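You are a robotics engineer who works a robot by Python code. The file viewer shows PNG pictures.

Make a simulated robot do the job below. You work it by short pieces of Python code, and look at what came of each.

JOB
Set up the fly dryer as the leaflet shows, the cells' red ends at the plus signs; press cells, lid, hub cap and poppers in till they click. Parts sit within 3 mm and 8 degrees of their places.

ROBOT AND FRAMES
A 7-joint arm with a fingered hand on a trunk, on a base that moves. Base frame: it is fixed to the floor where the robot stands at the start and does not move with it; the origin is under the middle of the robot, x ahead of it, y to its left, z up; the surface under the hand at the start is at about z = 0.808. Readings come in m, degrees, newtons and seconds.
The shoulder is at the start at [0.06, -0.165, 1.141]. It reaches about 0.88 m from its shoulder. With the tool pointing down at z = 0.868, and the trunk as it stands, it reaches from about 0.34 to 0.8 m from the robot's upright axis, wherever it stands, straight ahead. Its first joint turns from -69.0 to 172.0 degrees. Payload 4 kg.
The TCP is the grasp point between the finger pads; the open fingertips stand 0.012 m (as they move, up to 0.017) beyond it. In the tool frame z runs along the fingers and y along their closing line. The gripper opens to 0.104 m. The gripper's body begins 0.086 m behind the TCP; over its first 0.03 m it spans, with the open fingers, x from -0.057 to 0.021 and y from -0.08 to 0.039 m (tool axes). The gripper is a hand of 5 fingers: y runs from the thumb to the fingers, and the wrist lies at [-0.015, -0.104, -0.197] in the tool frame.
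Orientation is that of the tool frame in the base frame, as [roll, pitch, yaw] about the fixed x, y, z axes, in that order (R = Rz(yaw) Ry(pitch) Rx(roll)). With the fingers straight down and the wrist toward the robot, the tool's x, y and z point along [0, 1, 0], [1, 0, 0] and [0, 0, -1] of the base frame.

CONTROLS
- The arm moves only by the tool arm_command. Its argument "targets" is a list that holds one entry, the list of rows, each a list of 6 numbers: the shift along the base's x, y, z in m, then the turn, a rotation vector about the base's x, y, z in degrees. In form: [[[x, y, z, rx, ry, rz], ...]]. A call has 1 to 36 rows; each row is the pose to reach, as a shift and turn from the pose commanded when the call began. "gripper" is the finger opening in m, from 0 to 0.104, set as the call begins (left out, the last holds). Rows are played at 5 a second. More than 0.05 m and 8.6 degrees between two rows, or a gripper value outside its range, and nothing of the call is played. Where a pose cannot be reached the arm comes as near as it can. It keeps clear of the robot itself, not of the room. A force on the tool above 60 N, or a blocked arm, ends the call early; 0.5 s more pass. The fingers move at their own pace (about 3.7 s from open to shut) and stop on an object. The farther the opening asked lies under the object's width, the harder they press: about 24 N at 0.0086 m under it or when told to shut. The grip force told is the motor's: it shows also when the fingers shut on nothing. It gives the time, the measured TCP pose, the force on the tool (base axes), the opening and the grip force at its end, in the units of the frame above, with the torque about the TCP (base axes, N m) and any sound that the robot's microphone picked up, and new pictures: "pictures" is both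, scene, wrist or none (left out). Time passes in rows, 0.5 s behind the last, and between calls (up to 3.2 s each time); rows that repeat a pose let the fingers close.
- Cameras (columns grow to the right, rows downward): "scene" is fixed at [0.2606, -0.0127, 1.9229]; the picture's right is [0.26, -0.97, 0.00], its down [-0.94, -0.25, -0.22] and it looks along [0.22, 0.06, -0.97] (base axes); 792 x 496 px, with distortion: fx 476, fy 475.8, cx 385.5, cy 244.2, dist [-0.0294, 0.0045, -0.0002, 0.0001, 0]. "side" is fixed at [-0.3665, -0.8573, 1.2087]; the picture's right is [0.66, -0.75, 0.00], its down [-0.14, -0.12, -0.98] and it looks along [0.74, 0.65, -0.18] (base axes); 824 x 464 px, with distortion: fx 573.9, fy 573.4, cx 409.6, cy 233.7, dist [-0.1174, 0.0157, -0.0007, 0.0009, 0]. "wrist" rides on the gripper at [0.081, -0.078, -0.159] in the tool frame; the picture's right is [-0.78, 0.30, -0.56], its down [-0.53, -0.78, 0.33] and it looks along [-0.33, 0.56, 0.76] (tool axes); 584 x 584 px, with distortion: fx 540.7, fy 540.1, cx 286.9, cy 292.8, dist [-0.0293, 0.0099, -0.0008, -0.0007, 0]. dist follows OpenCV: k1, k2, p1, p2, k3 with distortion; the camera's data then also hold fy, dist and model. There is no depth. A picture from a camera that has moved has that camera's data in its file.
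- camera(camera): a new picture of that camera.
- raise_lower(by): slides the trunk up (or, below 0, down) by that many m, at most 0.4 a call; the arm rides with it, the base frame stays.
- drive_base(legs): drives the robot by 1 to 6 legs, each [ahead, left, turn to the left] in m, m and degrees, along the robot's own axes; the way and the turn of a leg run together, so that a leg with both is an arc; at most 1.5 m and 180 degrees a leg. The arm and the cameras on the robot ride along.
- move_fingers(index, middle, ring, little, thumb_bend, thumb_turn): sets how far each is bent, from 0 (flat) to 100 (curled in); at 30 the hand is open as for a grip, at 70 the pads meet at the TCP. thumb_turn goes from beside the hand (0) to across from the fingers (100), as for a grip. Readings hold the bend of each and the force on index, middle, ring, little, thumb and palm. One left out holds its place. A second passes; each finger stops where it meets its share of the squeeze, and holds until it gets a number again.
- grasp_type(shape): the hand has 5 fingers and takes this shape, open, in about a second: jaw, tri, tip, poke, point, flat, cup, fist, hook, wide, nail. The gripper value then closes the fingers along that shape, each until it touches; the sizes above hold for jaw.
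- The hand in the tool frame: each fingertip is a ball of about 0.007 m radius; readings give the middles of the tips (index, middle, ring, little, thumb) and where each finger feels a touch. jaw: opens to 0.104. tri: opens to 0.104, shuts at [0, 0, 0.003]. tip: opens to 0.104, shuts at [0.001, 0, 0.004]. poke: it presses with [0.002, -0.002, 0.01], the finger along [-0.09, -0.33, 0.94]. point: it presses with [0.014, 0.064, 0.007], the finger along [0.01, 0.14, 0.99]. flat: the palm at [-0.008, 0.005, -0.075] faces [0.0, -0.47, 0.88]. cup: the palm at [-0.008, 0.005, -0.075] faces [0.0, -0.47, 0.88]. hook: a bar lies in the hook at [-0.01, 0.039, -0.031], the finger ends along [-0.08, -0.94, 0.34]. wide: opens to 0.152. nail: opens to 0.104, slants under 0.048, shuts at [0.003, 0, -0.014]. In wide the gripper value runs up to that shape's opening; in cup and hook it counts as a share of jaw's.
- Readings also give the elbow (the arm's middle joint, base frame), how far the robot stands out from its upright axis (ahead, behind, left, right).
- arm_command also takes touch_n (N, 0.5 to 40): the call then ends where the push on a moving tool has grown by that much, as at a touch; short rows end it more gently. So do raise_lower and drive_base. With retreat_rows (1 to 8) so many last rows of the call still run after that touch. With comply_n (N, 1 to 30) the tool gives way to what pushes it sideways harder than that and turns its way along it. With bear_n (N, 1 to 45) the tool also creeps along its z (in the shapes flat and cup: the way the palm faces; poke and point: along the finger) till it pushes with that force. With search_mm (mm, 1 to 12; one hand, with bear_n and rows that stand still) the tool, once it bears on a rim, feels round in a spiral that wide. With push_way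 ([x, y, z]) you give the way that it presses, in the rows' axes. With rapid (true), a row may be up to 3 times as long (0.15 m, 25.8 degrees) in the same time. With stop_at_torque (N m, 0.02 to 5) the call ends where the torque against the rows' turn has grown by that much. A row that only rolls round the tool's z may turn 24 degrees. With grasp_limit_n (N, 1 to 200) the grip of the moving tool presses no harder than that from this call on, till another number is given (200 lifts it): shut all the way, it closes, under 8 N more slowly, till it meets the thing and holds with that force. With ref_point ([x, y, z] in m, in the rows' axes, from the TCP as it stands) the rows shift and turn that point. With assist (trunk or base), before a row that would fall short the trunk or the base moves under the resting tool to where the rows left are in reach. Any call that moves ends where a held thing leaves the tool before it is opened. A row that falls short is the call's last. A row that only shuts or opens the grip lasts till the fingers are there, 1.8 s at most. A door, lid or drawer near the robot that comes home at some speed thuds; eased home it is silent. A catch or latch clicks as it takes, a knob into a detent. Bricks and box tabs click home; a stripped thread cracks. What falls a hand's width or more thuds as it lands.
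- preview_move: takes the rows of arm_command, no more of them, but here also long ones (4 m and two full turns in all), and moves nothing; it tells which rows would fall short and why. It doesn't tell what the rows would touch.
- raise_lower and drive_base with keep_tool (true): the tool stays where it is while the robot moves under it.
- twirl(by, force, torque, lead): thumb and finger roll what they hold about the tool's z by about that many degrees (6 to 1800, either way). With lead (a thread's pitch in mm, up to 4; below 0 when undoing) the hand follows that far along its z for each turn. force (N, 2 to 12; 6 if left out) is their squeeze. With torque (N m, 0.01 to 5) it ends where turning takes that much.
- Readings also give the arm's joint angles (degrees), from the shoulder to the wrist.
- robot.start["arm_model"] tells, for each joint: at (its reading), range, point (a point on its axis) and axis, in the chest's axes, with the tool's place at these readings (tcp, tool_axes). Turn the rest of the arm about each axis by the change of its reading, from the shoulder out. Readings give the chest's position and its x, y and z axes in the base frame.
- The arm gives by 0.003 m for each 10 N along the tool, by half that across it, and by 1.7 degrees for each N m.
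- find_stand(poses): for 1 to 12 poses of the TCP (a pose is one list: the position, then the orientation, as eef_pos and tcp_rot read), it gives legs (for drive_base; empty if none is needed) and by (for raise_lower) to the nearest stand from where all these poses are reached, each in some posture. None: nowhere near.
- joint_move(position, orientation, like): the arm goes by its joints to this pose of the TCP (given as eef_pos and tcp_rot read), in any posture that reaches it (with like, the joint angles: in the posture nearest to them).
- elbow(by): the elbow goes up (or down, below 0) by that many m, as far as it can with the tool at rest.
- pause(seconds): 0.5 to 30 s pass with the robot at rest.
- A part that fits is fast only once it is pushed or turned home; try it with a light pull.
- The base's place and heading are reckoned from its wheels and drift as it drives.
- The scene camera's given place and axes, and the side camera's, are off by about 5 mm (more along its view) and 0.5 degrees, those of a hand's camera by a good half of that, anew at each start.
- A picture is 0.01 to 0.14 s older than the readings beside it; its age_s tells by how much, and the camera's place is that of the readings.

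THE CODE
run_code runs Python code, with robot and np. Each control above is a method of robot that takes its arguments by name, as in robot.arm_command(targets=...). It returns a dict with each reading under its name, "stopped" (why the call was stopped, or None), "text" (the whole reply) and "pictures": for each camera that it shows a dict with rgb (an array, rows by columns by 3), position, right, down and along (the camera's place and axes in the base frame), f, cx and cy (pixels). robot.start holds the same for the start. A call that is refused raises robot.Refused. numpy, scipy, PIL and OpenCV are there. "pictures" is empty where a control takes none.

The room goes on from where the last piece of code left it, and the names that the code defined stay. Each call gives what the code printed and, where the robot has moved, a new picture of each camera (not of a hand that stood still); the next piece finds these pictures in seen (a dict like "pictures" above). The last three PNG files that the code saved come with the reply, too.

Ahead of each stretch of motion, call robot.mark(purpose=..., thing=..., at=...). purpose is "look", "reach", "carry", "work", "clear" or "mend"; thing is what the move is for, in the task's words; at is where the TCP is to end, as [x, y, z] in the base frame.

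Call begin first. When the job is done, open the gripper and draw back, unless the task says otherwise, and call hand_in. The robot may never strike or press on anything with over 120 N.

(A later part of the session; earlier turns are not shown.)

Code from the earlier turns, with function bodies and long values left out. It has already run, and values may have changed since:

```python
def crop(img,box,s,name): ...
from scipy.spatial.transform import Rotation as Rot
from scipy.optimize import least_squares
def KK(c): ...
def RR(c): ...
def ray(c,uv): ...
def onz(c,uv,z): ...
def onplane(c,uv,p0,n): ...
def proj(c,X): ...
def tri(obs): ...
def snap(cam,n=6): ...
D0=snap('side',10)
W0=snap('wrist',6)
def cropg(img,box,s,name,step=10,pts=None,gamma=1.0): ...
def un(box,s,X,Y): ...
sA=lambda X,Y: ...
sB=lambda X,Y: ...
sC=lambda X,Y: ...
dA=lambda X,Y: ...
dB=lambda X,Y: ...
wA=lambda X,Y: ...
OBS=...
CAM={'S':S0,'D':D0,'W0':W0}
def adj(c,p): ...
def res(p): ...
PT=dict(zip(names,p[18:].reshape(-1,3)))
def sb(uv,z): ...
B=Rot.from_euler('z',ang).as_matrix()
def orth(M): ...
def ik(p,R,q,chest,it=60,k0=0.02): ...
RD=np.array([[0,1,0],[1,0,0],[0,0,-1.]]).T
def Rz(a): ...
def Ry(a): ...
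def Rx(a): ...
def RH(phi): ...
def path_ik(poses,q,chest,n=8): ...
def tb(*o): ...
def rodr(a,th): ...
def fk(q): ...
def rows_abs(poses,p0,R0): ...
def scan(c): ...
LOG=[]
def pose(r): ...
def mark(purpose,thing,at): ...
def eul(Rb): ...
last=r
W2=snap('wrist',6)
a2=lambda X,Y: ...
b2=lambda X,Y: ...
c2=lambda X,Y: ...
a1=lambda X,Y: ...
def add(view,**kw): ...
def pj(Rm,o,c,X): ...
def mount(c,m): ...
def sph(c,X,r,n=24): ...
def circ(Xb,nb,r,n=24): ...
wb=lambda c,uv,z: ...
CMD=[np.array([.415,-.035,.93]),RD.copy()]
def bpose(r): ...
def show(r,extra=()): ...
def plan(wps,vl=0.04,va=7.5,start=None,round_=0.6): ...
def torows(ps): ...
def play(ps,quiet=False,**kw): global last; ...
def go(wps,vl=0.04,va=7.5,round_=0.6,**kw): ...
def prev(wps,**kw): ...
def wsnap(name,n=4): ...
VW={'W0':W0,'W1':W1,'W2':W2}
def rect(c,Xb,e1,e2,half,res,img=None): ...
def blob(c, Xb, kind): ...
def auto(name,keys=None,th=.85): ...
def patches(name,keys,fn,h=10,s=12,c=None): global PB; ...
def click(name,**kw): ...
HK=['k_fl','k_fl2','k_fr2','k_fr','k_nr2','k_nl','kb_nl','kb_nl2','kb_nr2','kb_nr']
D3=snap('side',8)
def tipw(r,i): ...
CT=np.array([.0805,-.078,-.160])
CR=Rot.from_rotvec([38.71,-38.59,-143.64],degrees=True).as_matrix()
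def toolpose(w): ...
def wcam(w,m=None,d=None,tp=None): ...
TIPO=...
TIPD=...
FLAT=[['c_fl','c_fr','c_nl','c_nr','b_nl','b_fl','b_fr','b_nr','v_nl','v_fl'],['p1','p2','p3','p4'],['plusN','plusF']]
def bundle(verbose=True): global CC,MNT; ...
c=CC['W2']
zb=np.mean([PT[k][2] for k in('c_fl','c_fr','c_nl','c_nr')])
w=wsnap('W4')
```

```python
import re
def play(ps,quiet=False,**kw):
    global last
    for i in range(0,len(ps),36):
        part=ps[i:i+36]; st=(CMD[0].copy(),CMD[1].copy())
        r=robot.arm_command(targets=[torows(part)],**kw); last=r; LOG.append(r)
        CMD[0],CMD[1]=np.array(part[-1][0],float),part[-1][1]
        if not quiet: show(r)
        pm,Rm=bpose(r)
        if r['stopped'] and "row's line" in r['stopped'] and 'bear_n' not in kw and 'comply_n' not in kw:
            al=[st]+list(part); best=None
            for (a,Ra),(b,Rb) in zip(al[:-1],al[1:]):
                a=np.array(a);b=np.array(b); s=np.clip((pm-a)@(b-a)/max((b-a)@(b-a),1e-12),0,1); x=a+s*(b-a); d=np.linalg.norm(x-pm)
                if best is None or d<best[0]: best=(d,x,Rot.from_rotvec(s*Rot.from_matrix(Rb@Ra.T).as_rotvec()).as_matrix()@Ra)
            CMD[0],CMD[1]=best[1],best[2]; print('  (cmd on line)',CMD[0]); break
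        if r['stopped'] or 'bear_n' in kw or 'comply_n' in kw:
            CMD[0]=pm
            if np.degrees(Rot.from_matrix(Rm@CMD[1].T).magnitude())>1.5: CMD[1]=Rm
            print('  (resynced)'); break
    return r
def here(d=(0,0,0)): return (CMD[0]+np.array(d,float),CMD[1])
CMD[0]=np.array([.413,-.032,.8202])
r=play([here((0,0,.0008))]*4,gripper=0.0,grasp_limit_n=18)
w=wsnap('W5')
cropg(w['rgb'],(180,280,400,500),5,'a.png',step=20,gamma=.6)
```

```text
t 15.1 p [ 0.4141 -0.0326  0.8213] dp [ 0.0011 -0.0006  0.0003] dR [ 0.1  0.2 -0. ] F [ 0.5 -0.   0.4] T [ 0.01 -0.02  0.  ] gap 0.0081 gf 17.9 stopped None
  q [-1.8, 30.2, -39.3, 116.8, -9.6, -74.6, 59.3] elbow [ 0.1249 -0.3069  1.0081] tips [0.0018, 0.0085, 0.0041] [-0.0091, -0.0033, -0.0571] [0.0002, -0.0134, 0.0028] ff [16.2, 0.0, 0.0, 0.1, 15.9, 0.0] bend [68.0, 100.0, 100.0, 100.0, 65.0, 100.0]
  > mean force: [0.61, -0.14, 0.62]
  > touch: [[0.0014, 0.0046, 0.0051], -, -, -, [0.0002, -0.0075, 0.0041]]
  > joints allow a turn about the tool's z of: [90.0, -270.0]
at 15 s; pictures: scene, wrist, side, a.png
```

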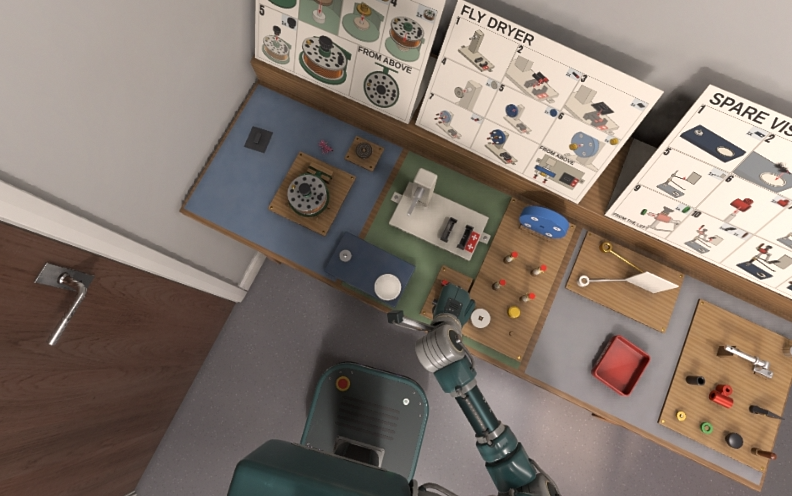

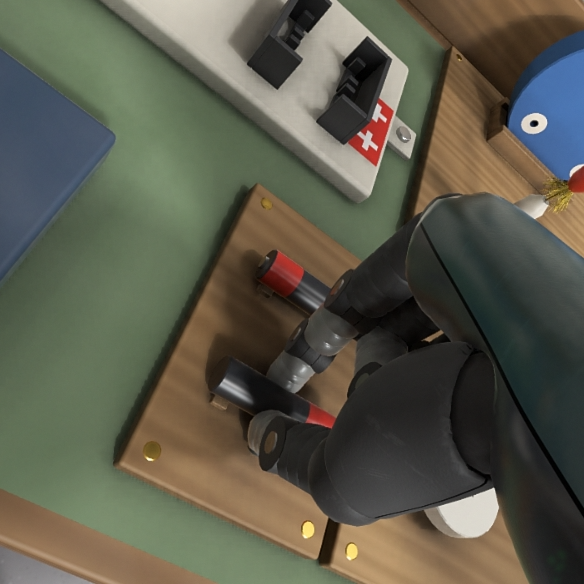

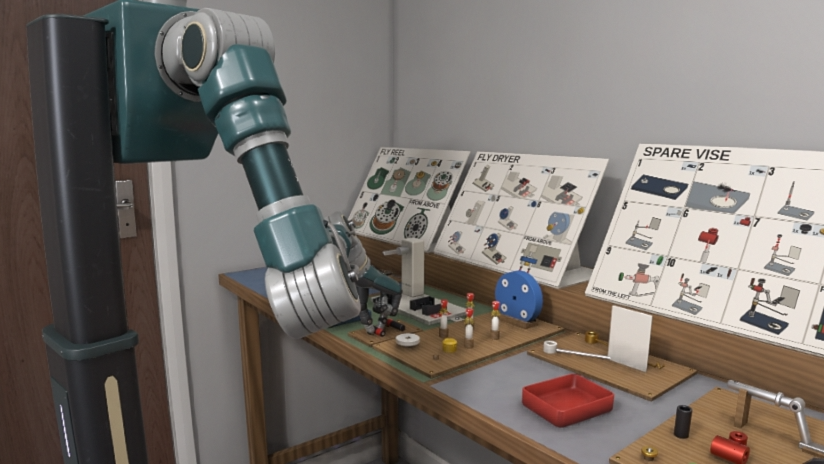

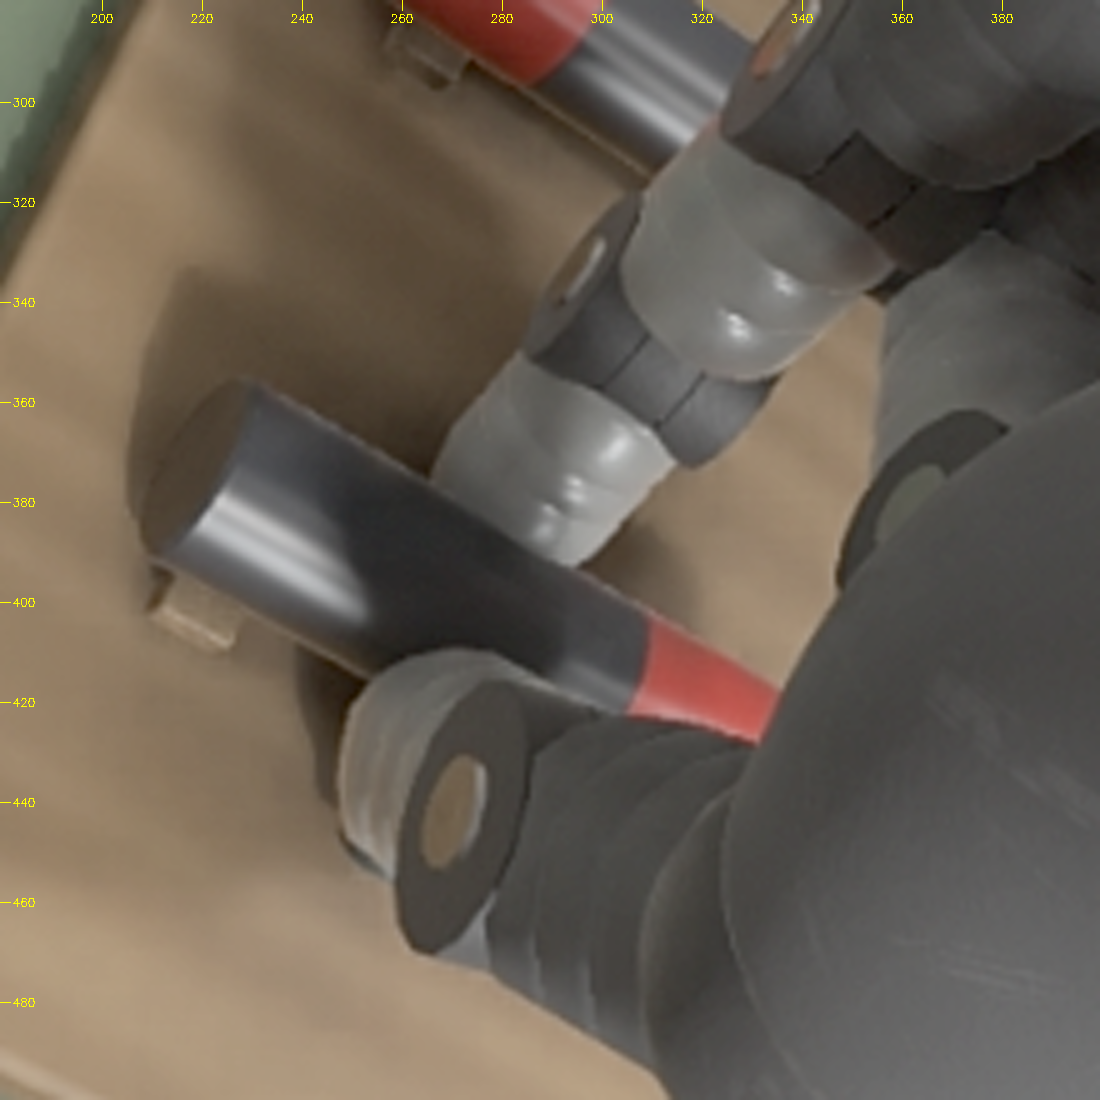

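```python
mark('carry','first cell',(.596,.0085,.828))
r=go([((.413,-.032,.845),RD,.012),((.45,-.02,.872),RD),((.57,.005,.872),RD),((.596,.0085,.852),RD,.015)])
w=wsnap('W6')
auto('W4');auto('W5');auto('W6')
cropg(w['rgb'],(160,280,400,540),5,'a.png',step=20,gamma=.5)
```

```text
t 17.7 p [0.5964 0.0093 0.8508] dp [ 0.0004  0.0008 -0.0012] dR [0.1 0.2 0.1] F [0.6 0.  0.1] T [ 0.02 -0.01 -0.02] gap 0.0078 gf 18.3 stopped None
  q [24.7, 18.9, -36.2, 88.8, 3.0, -71.9, 46.7] elbow [ 0.2533 -0.2222  1.0204] tips [0.0018, 0.0085, 0.0041] [-0.0091, -0.0018, -0.0588] [0.0002, -0.0134, 0.0028] ff [15.6, 0.0, 0.0, 0.1, 15.5, 0.0] bend [68.0, 100.0, 100.0, 100.0, 65.0, 100.0]
  > touch: [[0.0008, 0.0046, 0.0048], -, -, -, [-0.0002, -0.0076, 0.004]]
  > joints allow a turn about the tool's z of: [120.0, -140.0]
W4 h_ll [533.8 121.6] 0.85 (50, -4) old 0
W4 plusN [366.5 137.8] 0.81 (50, -2) old 0
W4 plusF [376.1 110.2] 0.64 (50, -4) old 0
W4 c_fl [265.1 200.7] 0.81 (50, 1) old 0
W4 c_fr [365.4 267.7] 0.19 (-8, -40) old 0
W4 c_nl [149.6 447.3] 0.73 (50, 8) old 0
W4 c_nr [304.4 529.2] 0.53 (50, 19) old 0
W4 b_nl [326.5 550.9] 0.66 (-47, 50) old 0
W4 b_fl [458.6  55.4] 0.8 (50, -11) old 0
W5 h_ll [531.9 121.4] 0.6 (50, 2) old 0
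W5 plusN [365.4 138.6] 0.76 (50, 11) old 0
W5 plusF [375.1 110.9] 0.6 (50, 9) old 0
W5 c_fl [264.1 201.7] 0.78 (50, 13) old 0
W5 c_fr [368.4 280.7] 0.35 (32, 19) old 0
W5 c_nl [148.9 448.1] 0.74 (50, 17) old 0
W5 c_nr [304.4 526.1] 0.6 (50, 16) old 0
W5 b_nl [348.4 548.1] 0.63 (50, 14) old 0
W5 b_fl [457.6  55.6] 0.66 (50, 1) old 0
W6 h_ll [497.2 395.8] 0.22 (-50, 50) old 0
W6 plusN [292.8 522.6] 0.31 (50, 31) old 0
W6 plusF [310.3 462.7] 0.42 (50, 22) old 0
W6 b_fl [417.6 291.6] 0.26 (-45, 50) old 0
at 18 s; pictures: scene, wrist, side, a.png
```

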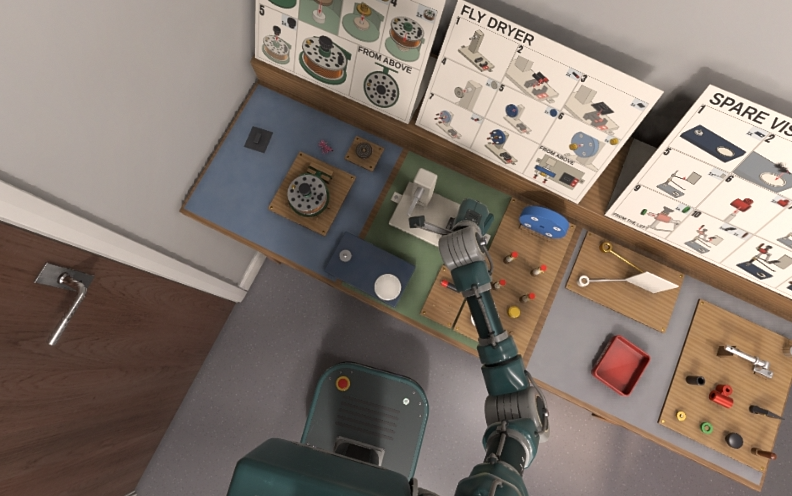

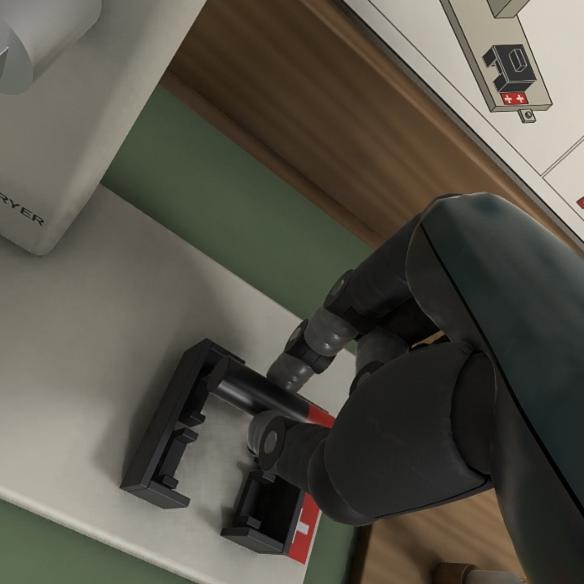

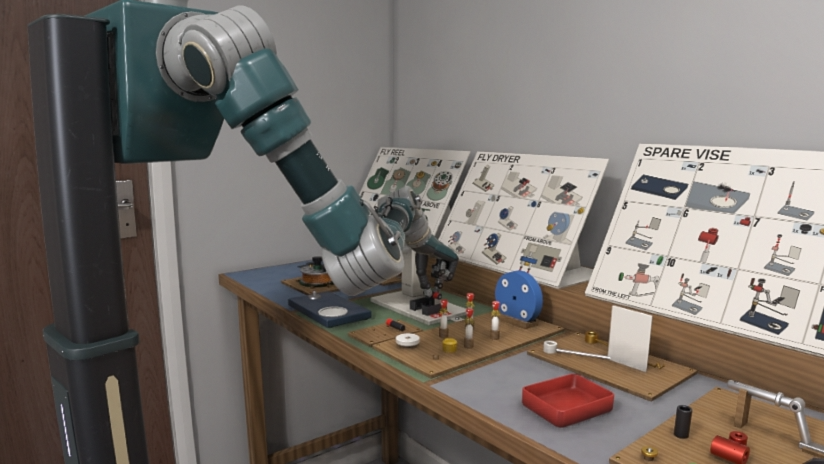

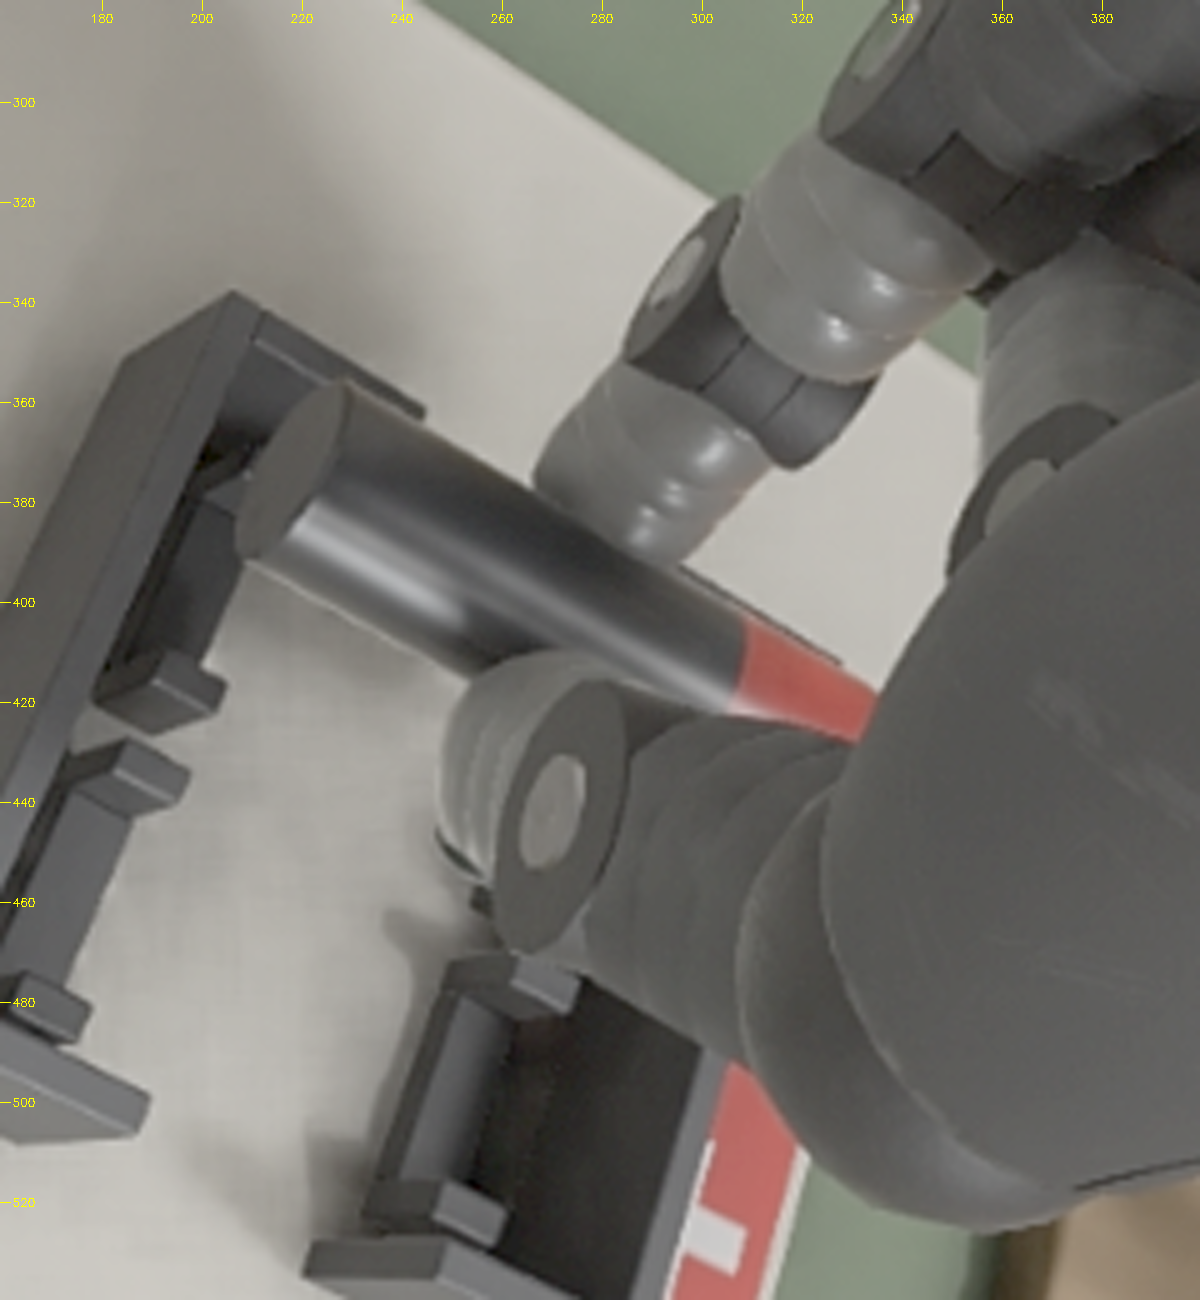

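```python
def mount(w,m): return wcam(w,m)
OBS['h_ll'].pop('W4',None)
auto('W4');auto('W5')
patches('W6',HK,'a.png')
c=wcam(VW['W6'])
def tcirc(c,Xt,nt,r,n=24):
    p,R=c['tool']; return proj(c,circ(B.T@(p+R@np.array(Xt)),B.T@R@np.array(nt,float),r,n))
pts=np.vstack([tcirc(c,(x,-.001,.0052),(1,0,0),.007) for x in(.025,-.0105)])
cropg(c['rgb'],(195,335,345,445),8,'b.png',gamma=.5,pts=pts)
```

```text
W4 h_ll [534.6 122.5] 0.98 (-9, -2) old 0
W4 plusN [367.9 139. ] 0.99 (-4, -7) old 0
W4 plusF [377.4 111.3] 0.8 (-4, -8) old 0
W4 c_fl [266.9 202. ] 0.98 (-3, -8) old 0
W4 c_fr [383.1 285.7] 0.13 (49, -24) old 0
W4 c_nl [152.6 448.7] 0.94 (-2, -8) old 0
W4 c_nr [307.8 530.4] 0.7 (-1, 2) old 0
W4 b_nl [352.2 554.4] 0.6 (2, 6) old 0
W4 b_fl [459.5  56.2] 0.94 (-6, -8) old 0
W5 h_ll [533.8 123.2] 0.98 (8, 1) old 0
W5 plusN [367. 140.] 0.99 (8, 0) old 0
W5 plusF [376.5 112.3] 0.8 (8, 0) old 0
W5 c_fl [266.1 203.4] 0.98 (9, -2) old 0
W5 c_fr [368.4 280.7] 0.35 (-23, 4) old 0
W5 c_nl [151.8 449.5] 0.95 (8, -4) old 0
W5 c_nr [307.3 528. ] 0.84 (9, -3) old 0
W5 b_nl [351.1 549.8] 0.87 (8, -5) old 0
W5 b_fl [458.7  56.7] 0.84 (6, 0) old 0
at 18 s; pictures: a.png, b.png
```

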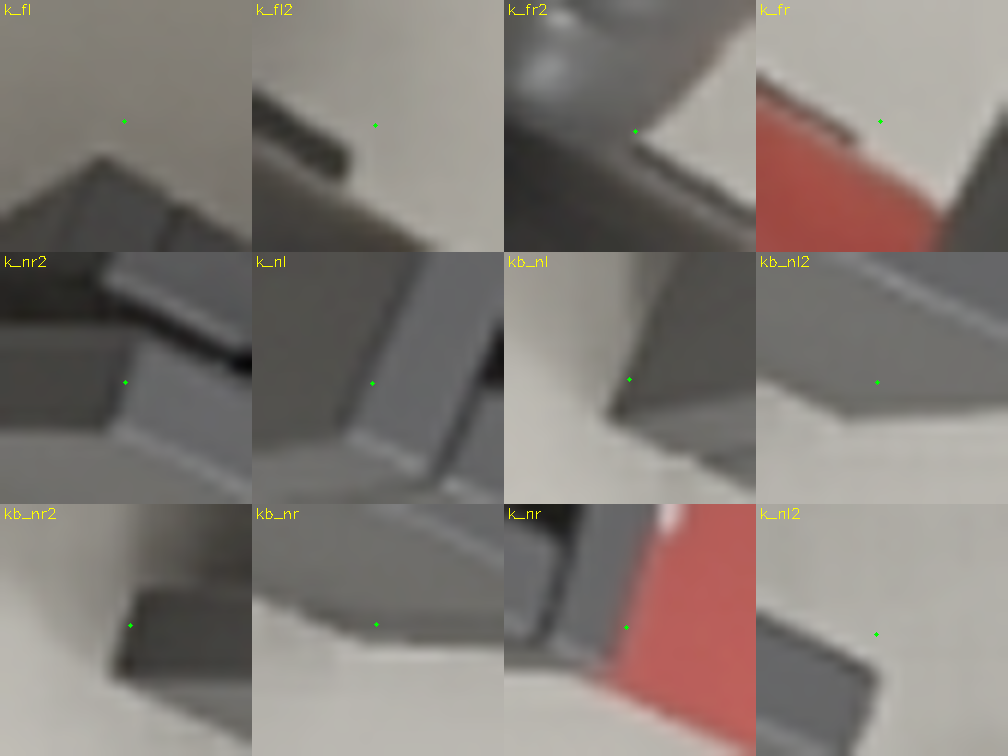

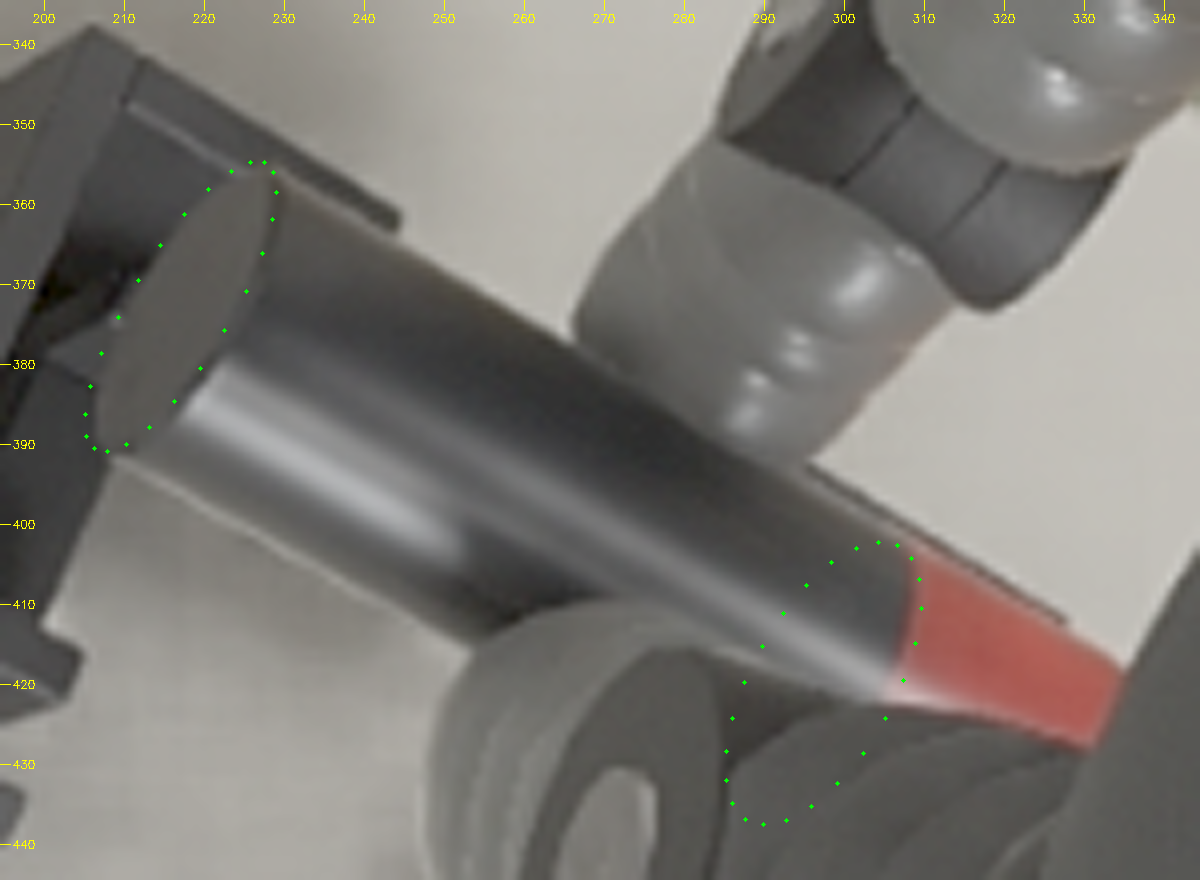

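```python
click('W6',k_fl=(103,153),k_fl2=(354,154),k_fr=(862,140),k_nr2=(111,430),k_nl=(346,438),kb_nl=(606,419),kb_nl2=(850,422),kb_nr2=(107,677),kb_nr=(362,646),k_nr=(606,672),k_nl2=(856,754))
OBS['k_nl2'].pop('W2');OBS['k_nl2'].pop('W6')
bundle()
c=CC['W6'];p,R=c['tool']; print('cell',B.T@(p+R@np.array([-.0002,-.0013,.0052])))
print('holder centre',B.T@np.mean([PT[k] for k in('k_fl','k_fr','k_nl','k_nr')],0))
a6=lambda X,Y: un((160,280),5,X,Y)
for z in(.822,.824): print(z,[wb(c,a6(*x),z) for x in[(168,648),(228,685),(157,673),(215,708),(132,738),(192,773),(120,765),(180,798),(33,970),(92,1008),(20,997),(80,1035)]])
```

```text
cost 28.55910784899963 mount [ 0.0015  0.002   0.0029  0.0045 -0.0015  0.0024] sd [0.0008 0.0008 0.0009 0.002  0.0015 0.0017] pt sd [0.0008 0.0007 0.0008]
S [-0.0004  0.0009 -0.0006  0.0035 -0.001   0.0006] 
D [ 0.0028 -0.0024 -0.001  -0.0025 -0.0037 -0.0015] 
W0 [-0.0001  0.0001  0.0001  0.0002  0.0004  0.0003] 
W1 [ 0.0002  0.0003 -0.0001  0.0009 -0.0003  0.0006] 
W2 [-0.0005 -0.0005 -0.0005 -0.0003  0.0007 -0.    ] 
W3 [ 0.0005  0.     -0.     -0.0004 -0.0003 -0.0003] [-0.0001 -0.0012  0.0007]
W4 [-0.0007 -0.0003 -0.     -0.0003 -0.0001 -0.0006] [-0.0006 -0.0013 -0.    ]
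W5 [-0.0001  0.0007  0.0002  0.0003 -0.0002  0.0006] [0.0004 0.0002 0.0002]
W6 [ 0.0007 -0.0002  0.0003 -0.0002 -0.0003 -0.0005] [ 0.0005  0.0005 -0.0005]
tip W3 [ 0.5454 -2.1505]
tip W3 [-0.3607  1.5261]
tip W2 [-1.2687  3.4617]
tip D [0.276  0.2597]
tip D [0.4217 0.7037]
tip D [0.0742 0.7331]
tip D [-0.242  -0.6393]
tip D [-0.3453 -0.0296]
h_ul [ 0.6708 -0.1341  0.8909] {}
h_ur [ 0.6704 -0.1881  0.8914] {}
h_ll [ 0.6707 -0.1341  0.837 ] {}
h_lr [ 0.6706 -0.188   0.8373] {}
h_c [ 0.6709 -0.1613  0.8649] {}
p1 [ 0.577  -0.1263  0.8825] {}
p2 [ 0.5771 -0.196   0.8826] {}
p3 [ 0.508  -0.1261  0.8825] {}
p4 [ 0.5076 -0.1961  0.8825] {}
cap [ 0.4697 -0.1855  0.8281] {}
spc [ 0.4234 -0.1214  0.8247] {}
b_fl [ 0.7247 -0.0842  0.8091] {}
b_fr [ 0.7247 -0.2378  0.8091] {}
b_nr [ 0.3815 -0.2378  0.809 ] {}
c_fr [ 0.4952 -0.0633  0.8091] {}
c_nr [ 0.3816 -0.0633  0.8092] {}
v_nl [ 0.5862 -0.2839  0.809 ] {}
v_fl [ 0.7253 -0.2839  0.8091] {}
screwR [ 0.6079 -0.0581  0.807 ] {}
shaft [0.5467 0.1231 0.9256] {}
plusN [ 0.5706 -0.0334  0.8134] {}
ring [ 0.6078 -0.3057  0.825 ] {}
plusF [ 0.5956 -0.0335  0.8133] {}
c_fl [0.4952 0.0006 0.8092] {}
c_nl [0.3816 0.0006 0.8091] {}
b_nl [ 0.3816 -0.0845  0.8092] {}
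k_fl [0.6116 0.0388 0.833 ] {}
k_fl2 [0.6115 0.0207 0.8331] {}
k_fr2 [ 0.6099 -0.0033  0.8343] {}
k_fr [ 0.6113 -0.0217  0.8333] {}
k_nr [ 0.555  -0.0215  0.8331] {}
k_nr2 [ 0.555  -0.0037  0.8331] {}
k_nl [0.555  0.0385 0.833 ] {}
kb_nl [0.5549 0.0389 0.8135] {}
kb_nl2 [0.5548 0.0208 0.8135] {}
kb_nr2 [ 0.5548 -0.0033  0.8136] {}
kb_nr [ 0.5547 -0.0215  0.8136] {}
cell [0.5952 0.0088 0.8463]
holder centre [0.5832 0.0085 0.8331]
0.822 [array([0.589 , 0.0285, 0.822 ]), array([0.5887, 0.023 , 0.822 ]), array([0.5869, 0.0285, 0.822 ]), array([0.5867, 0.0232, 0.822 ]), array([0.5817, 0.0282, 0.822 ]), array([0.5815, 0.0229, 0.822 ]), array([0.5795, 0.0282, 0.822 ]), array([0.5795, 0.023 , 0.822 ]), array([0.564 , 0.0281, 0.822 ]), array([0.5635, 0.0229, 0.822 ]), array([0.562 , 0.0281, 0.822 ]), array([0.5615, 0.023 , 0.822 ])]
0.824 [array([0.5882, 0.0291, 0.824 ]), array([0.588 , 0.0237, 0.824 ]), array([0.5862, 0.0291, 0.824 ]), array([0.586 , 0.0239, 0.824 ]), array([0.5811, 0.0289, 0.824 ]), array([0.5809, 0.0236, 0.824 ]), array([0.5789, 0.0289, 0.824 ]), array([0.5788, 0.0237, 0.824 ]), array([0.5636, 0.0287, 0.824 ]), array([0.563 , 0.0237, 0.824 ]), array([0.5616, 0.0288, 0.824 ]), array([0.5611, 0.0237, 0.824 ])]
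at 18 s; pictures: none, as the robot has not moved
```

```python
r=go([((.5964,.0083,.838),RD,.004),((.5964,.0083,.826),RD,.0015)],round_=0.3,touch_n=4)
w=wsnap('W7')
cropg(w['rgb'],(160,280,400,540),5,'a.png',step=20,gamma=.5)
```

```text
t 20.1 p [0.596  0.0077 0.8333] dp [-0.0004 -0.0006  0.0073] dR [ 0.1  0.2 -0. ] F [ 1.  -0.3  1.5] T [ 0.02 -0.01  0.  ] gap 0.008 gf 18.3 stopped stopped in row 10: the force on the tool changed by as much as was asked; the commanded pose now lies on the row's line, as far along as the tool got
  q [23.9, 18.5, -36.5, 86.4, 2.0, -69.1, 47.2] elbow [ 0.2486 -0.2186  1.0196] tips [0.0018, 0.0085, 0.0041] [-0.0091, -0.0018, -0.0588] [0.0002, -0.0134, 0.0028] ff [16.1, 0.0, 0.1, 0.1, 15.2, 0.0] bend [68.0, 100.0, 100.0, 100.0, 65.0, 100.0]
  > touch: [[0.0012, 0.0055, 0.0046], -, -, -, [-0.0002, -0.0086, 0.0048]]
  > joints allow a turn about the tool's z of: [110.0, -130.0]
  > stopped in row 10: the force on the tool changed by as much as was asked; the commanded pose now lies on the row's line, as far along as the tool got
  (cmd on line) [0.5964 0.0083 0.8333]
at 20 s; pictures: scene, wrist, side, a.png
```

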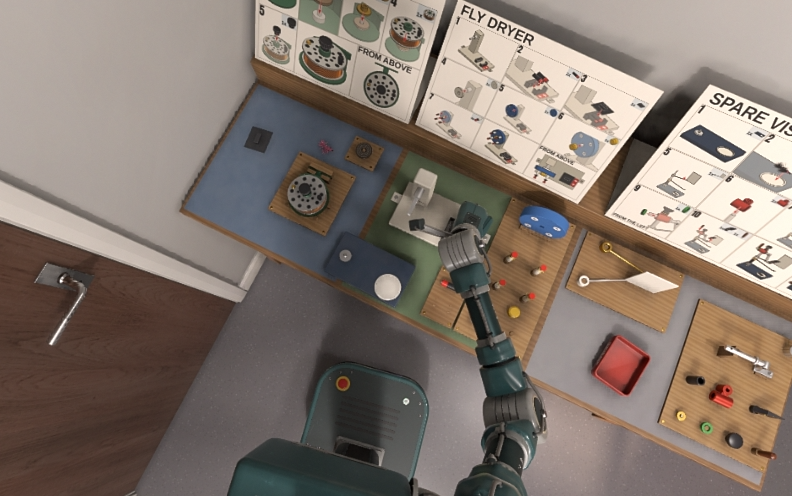

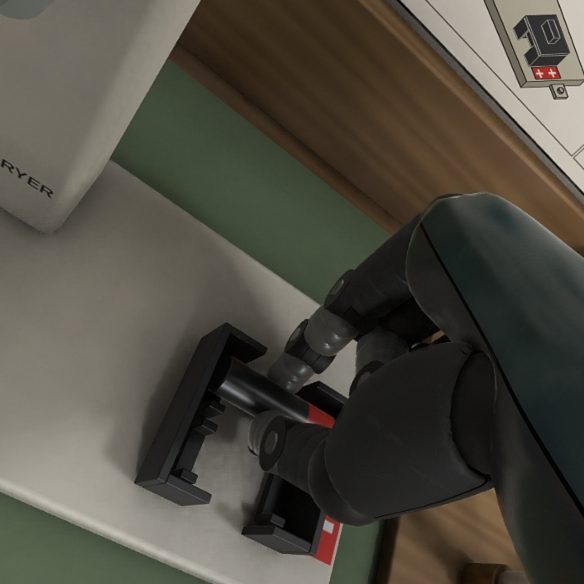

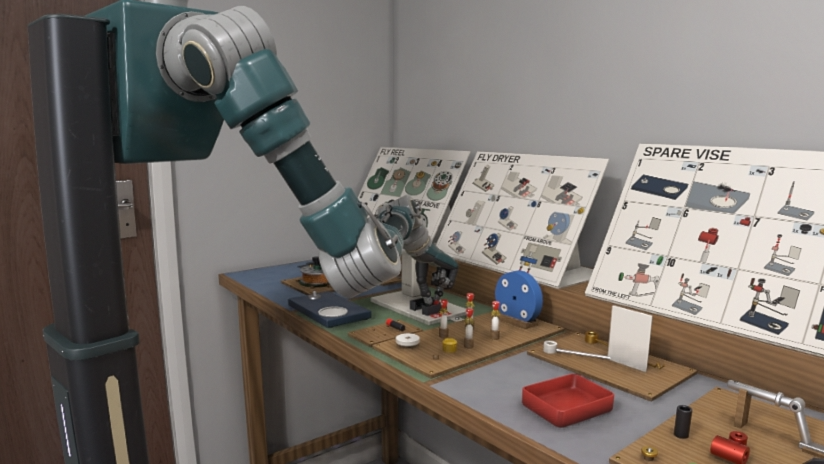

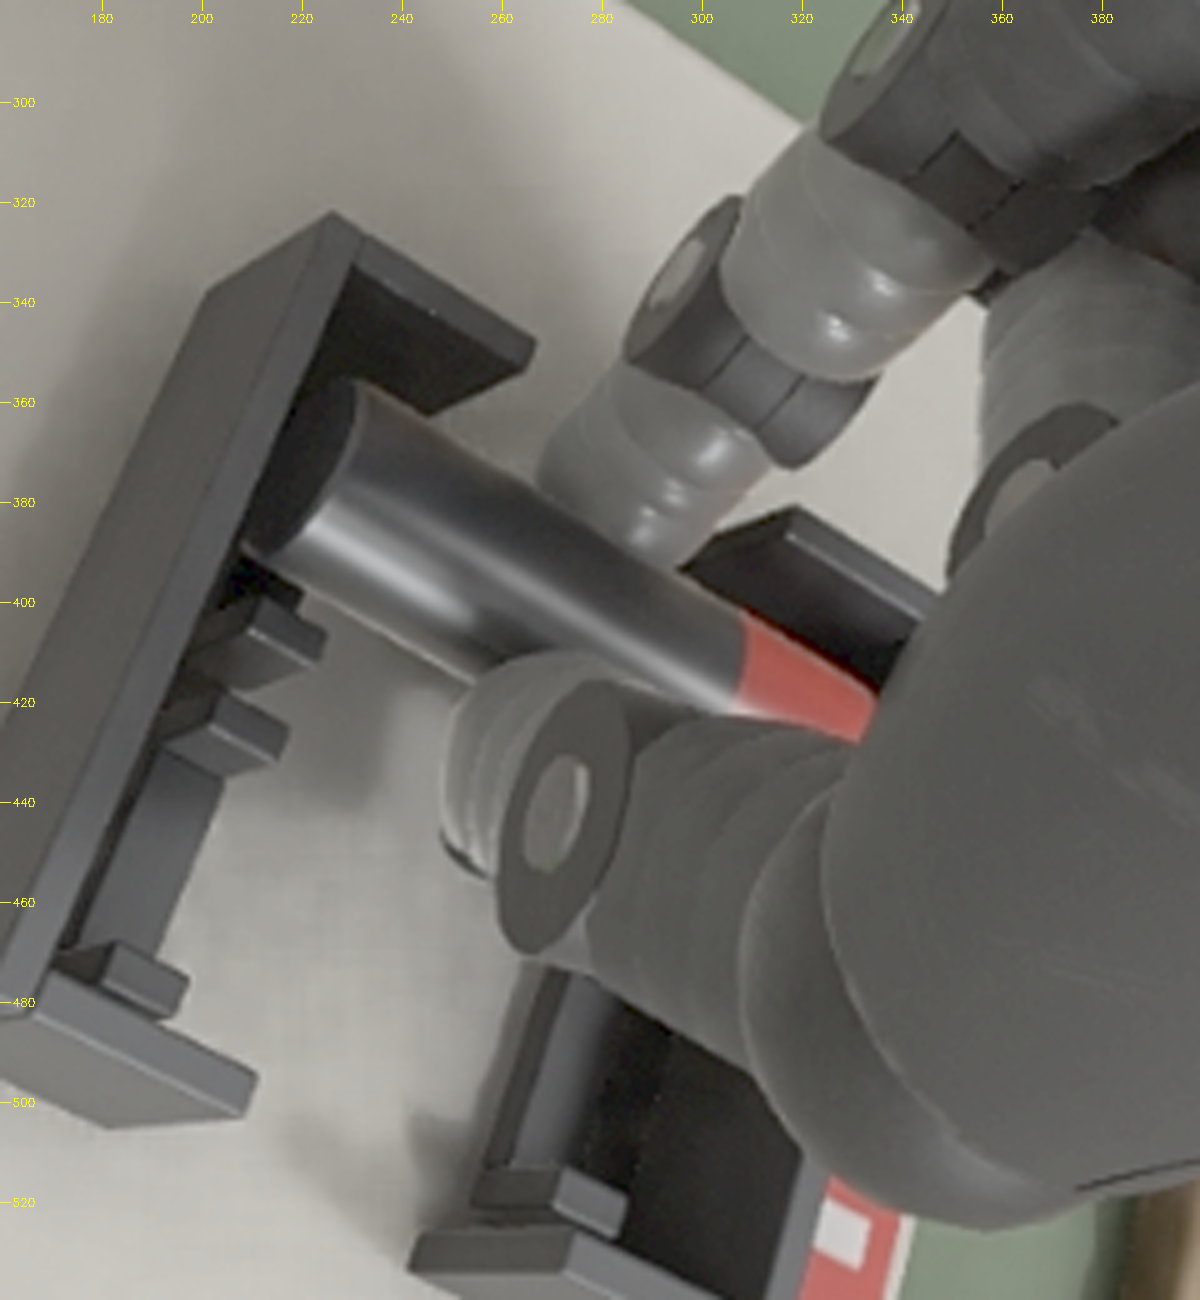

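```python
mark('work','first cell',(.5964,.0083,.829))
r=play([here((0,0,-.001*i)) for i in range(1,11)],touch_n=16)
w=wsnap('W8')
cropg(w['rgb'],(160,280,400,540),5,'a.png',step=20,gamma=.5)
```

```text
t 22.6 p [0.597  0.0075 0.828 ] dp [ 0.0006 -0.0008  0.0047] dR [0.1 0.  0.1] F [-1.5 -2.4  6.6] T [-0.02 -0.02  0.  ] gap 0.008 gf 18.3 stopped None
  q [23.8, 18.1, -36.5, 85.1, 1.6, -67.8, 47.3] elbow [ 0.2506 -0.2164  1.0193] tips [0.0018, 0.0085, 0.0041] [-0.0091, -0.0018, -0.0588] [0.0002, -0.0134, 0.0028] ff [17.1, 0.1, 0.0, 0.1, 18.7, 0.1] bend [68.0, 100.0, 100.0, 100.0, 65.0, 100.0]
  > touch: [[0.0011, 0.0051, 0.0046], -, -, -, [-0.0009, -0.0082, 0.0028]]
  > joints allow a turn about the tool's z of: [110.0, -130.0]
  > heard: snap
at 23 s; pictures: scene, wrist, side, a.png
```

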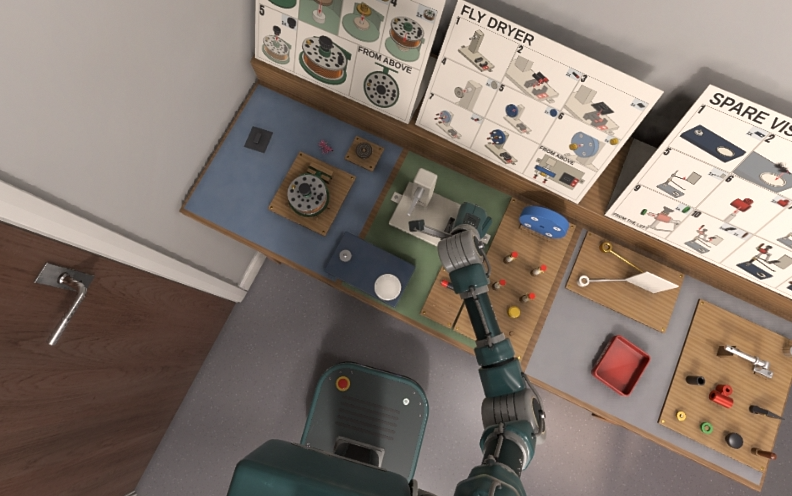

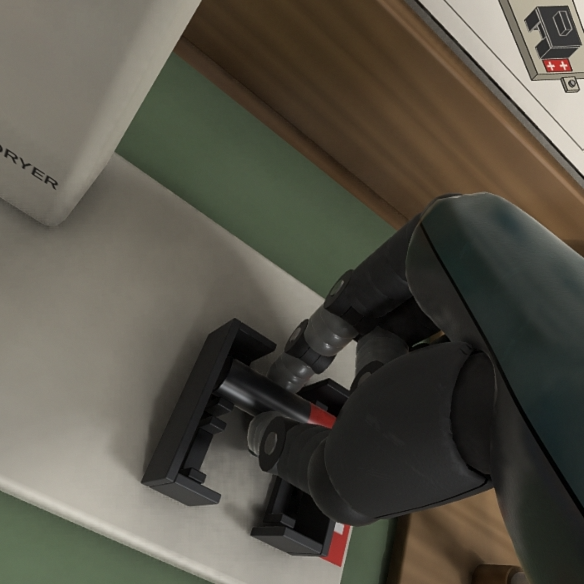

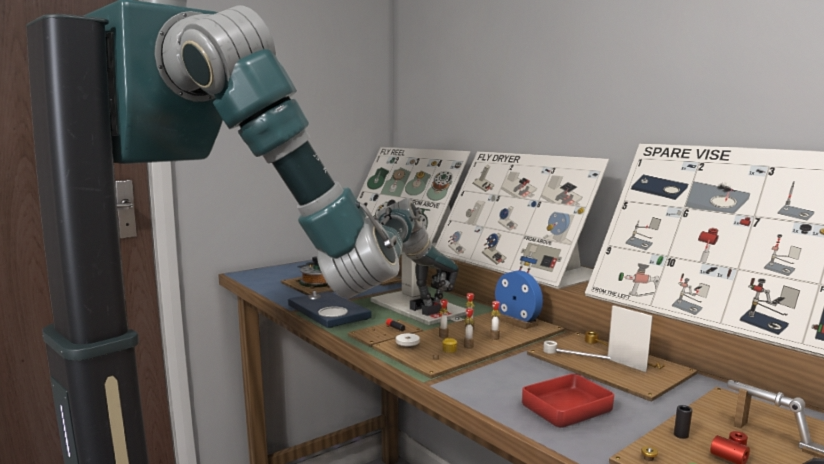

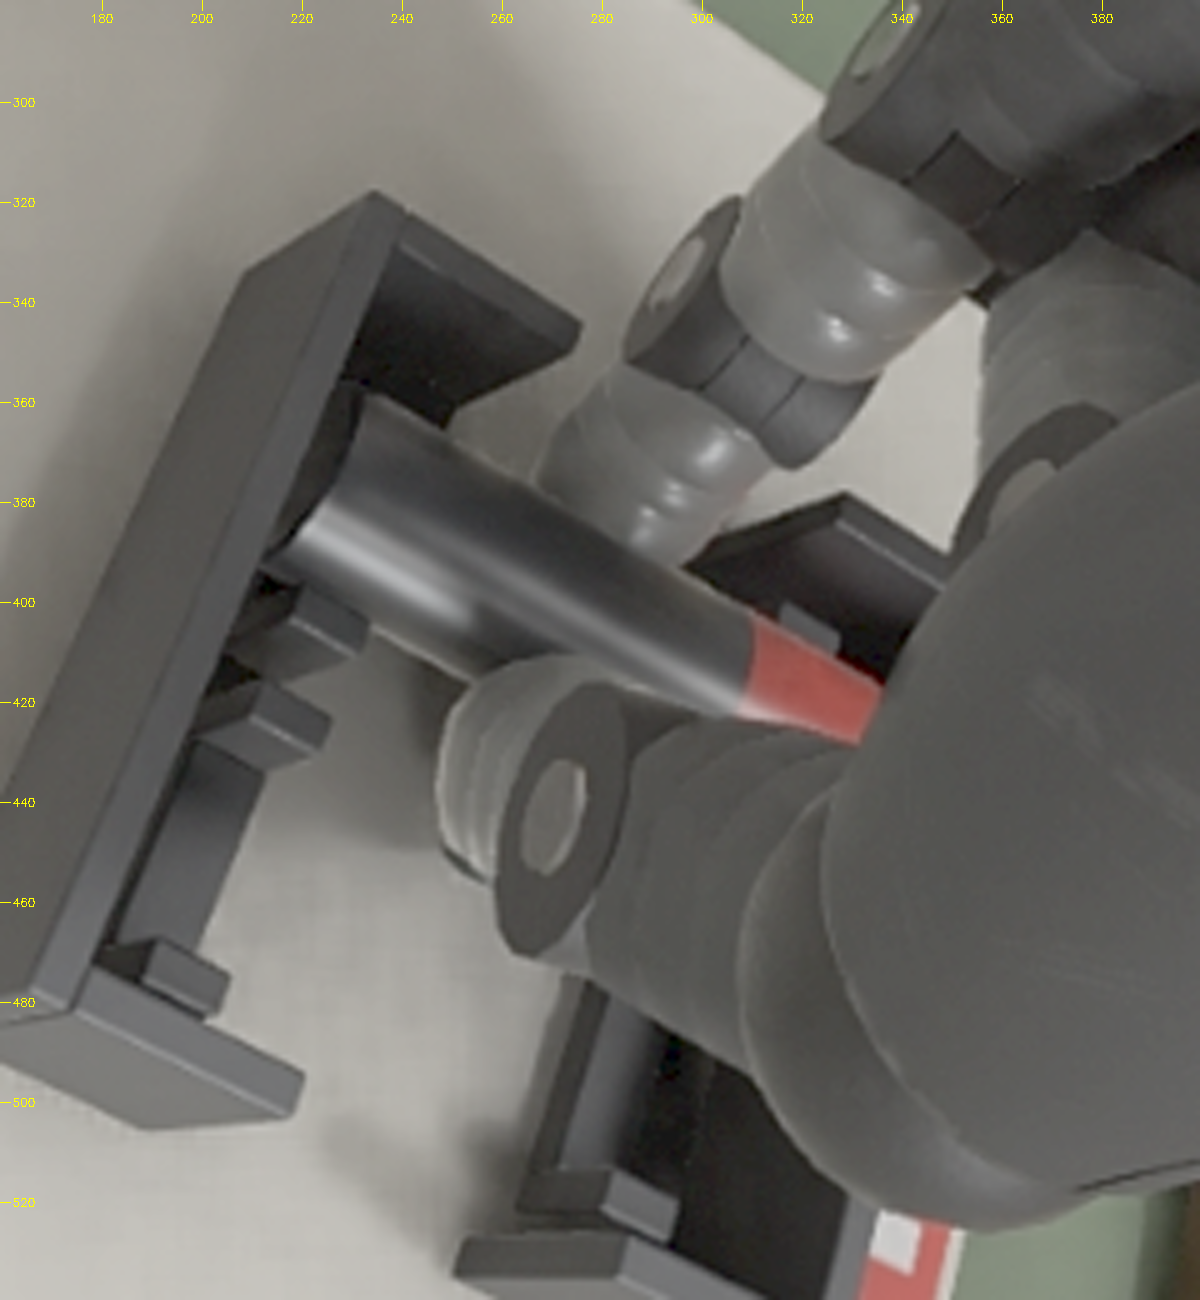

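```python
r=play([here((0,0,z)) for z in(.002,.004,.0055,.0065,.0065,.0065)])
print(last['chest position'])
RD180=Rz(179.9)@RD
wp=[((.596,.0083,.86),RD,.015),((.54,-.01,.92),Rz(60)@RD),((.49,-.025,.92),Rz(120)@RD),((.463,-.031,.86),RD180)]
prev(wp)
ch=np.array(last['chest position'])
q=path_ik([(str(i),w[0],w[1]) for i,w in enumerate(wp)]+[('g',(.463,-.031,.82),RD180)],last['joint angles'],ch)
```

```text
t 23.8 p [0.5959 0.0074 0.8307] dp [-0.0005 -0.0009  0.0009] dR [ 0.   0.2 -0. ] F [ 2.5 -1.7 -1.1] T [ 0.01 -0.06  0.01] gap 0.0073 gf 18.5 stopped None
  q [23.7, 18.2, -36.5, 85.7, 1.6, -68.5, 47.2] elbow [ 0.2509 -0.2164  1.0197] tips [0.0018, 0.0085, 0.0041] [-0.0089, -0.0019, -0.0589] [0.0002, -0.0134, 0.0028] ff [16.5, 0.0, 0.0, 0.1, 14.4, 0.1] bend [68.0, 100.0, 100.0, 100.0, 66.0, 100.0]
  > mean force: [1.25, -2.38, -1.69]
  > touch: [[0.002, 0.0055, 0.0045], -, -, -, [0.0003, -0.0079, 0.0051]]
  > joints allow a turn about the tool's z of: [110.0, -130.0]
[0.0035, -0.0025, 1.3105]
29 every row is in reach
fingertips at the last pose, as now bent (base frame): [[0.441, -0.114, 0.856], [0.453, -0.106, 0.919], [0.459, -0.091, 0.925], [0.461, -0.079, 0.931], [0.462, -0.117, 0.857]]
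0 [ 25.  20. -37.  90.   4. -73.  47.] 0.0 0.0 [ 0.2596 -0.2257  1.0251]
1 [ 32.  43. -44. 100.  60. -59. -13.] 0.0 0.0 [ 0.2792 -0.339   1.0998]
2 [ 43.  41. -52.  87.  93. -81. -78.] 0.0 0.0 [ 0.3176 -0.323   1.1253]
3 [  55.   30.  -77.   73.   92.  -99. -128.] 0.0 0.0 [ 0.3675 -0.2524  1.1408]
g [  56.   27.  -85.   66.   95.  -93. -132.] 0.0 0.0 [ 0.3723 -0.2385  1.1409]
at 24 s; pictures: scene, wrist, side
```

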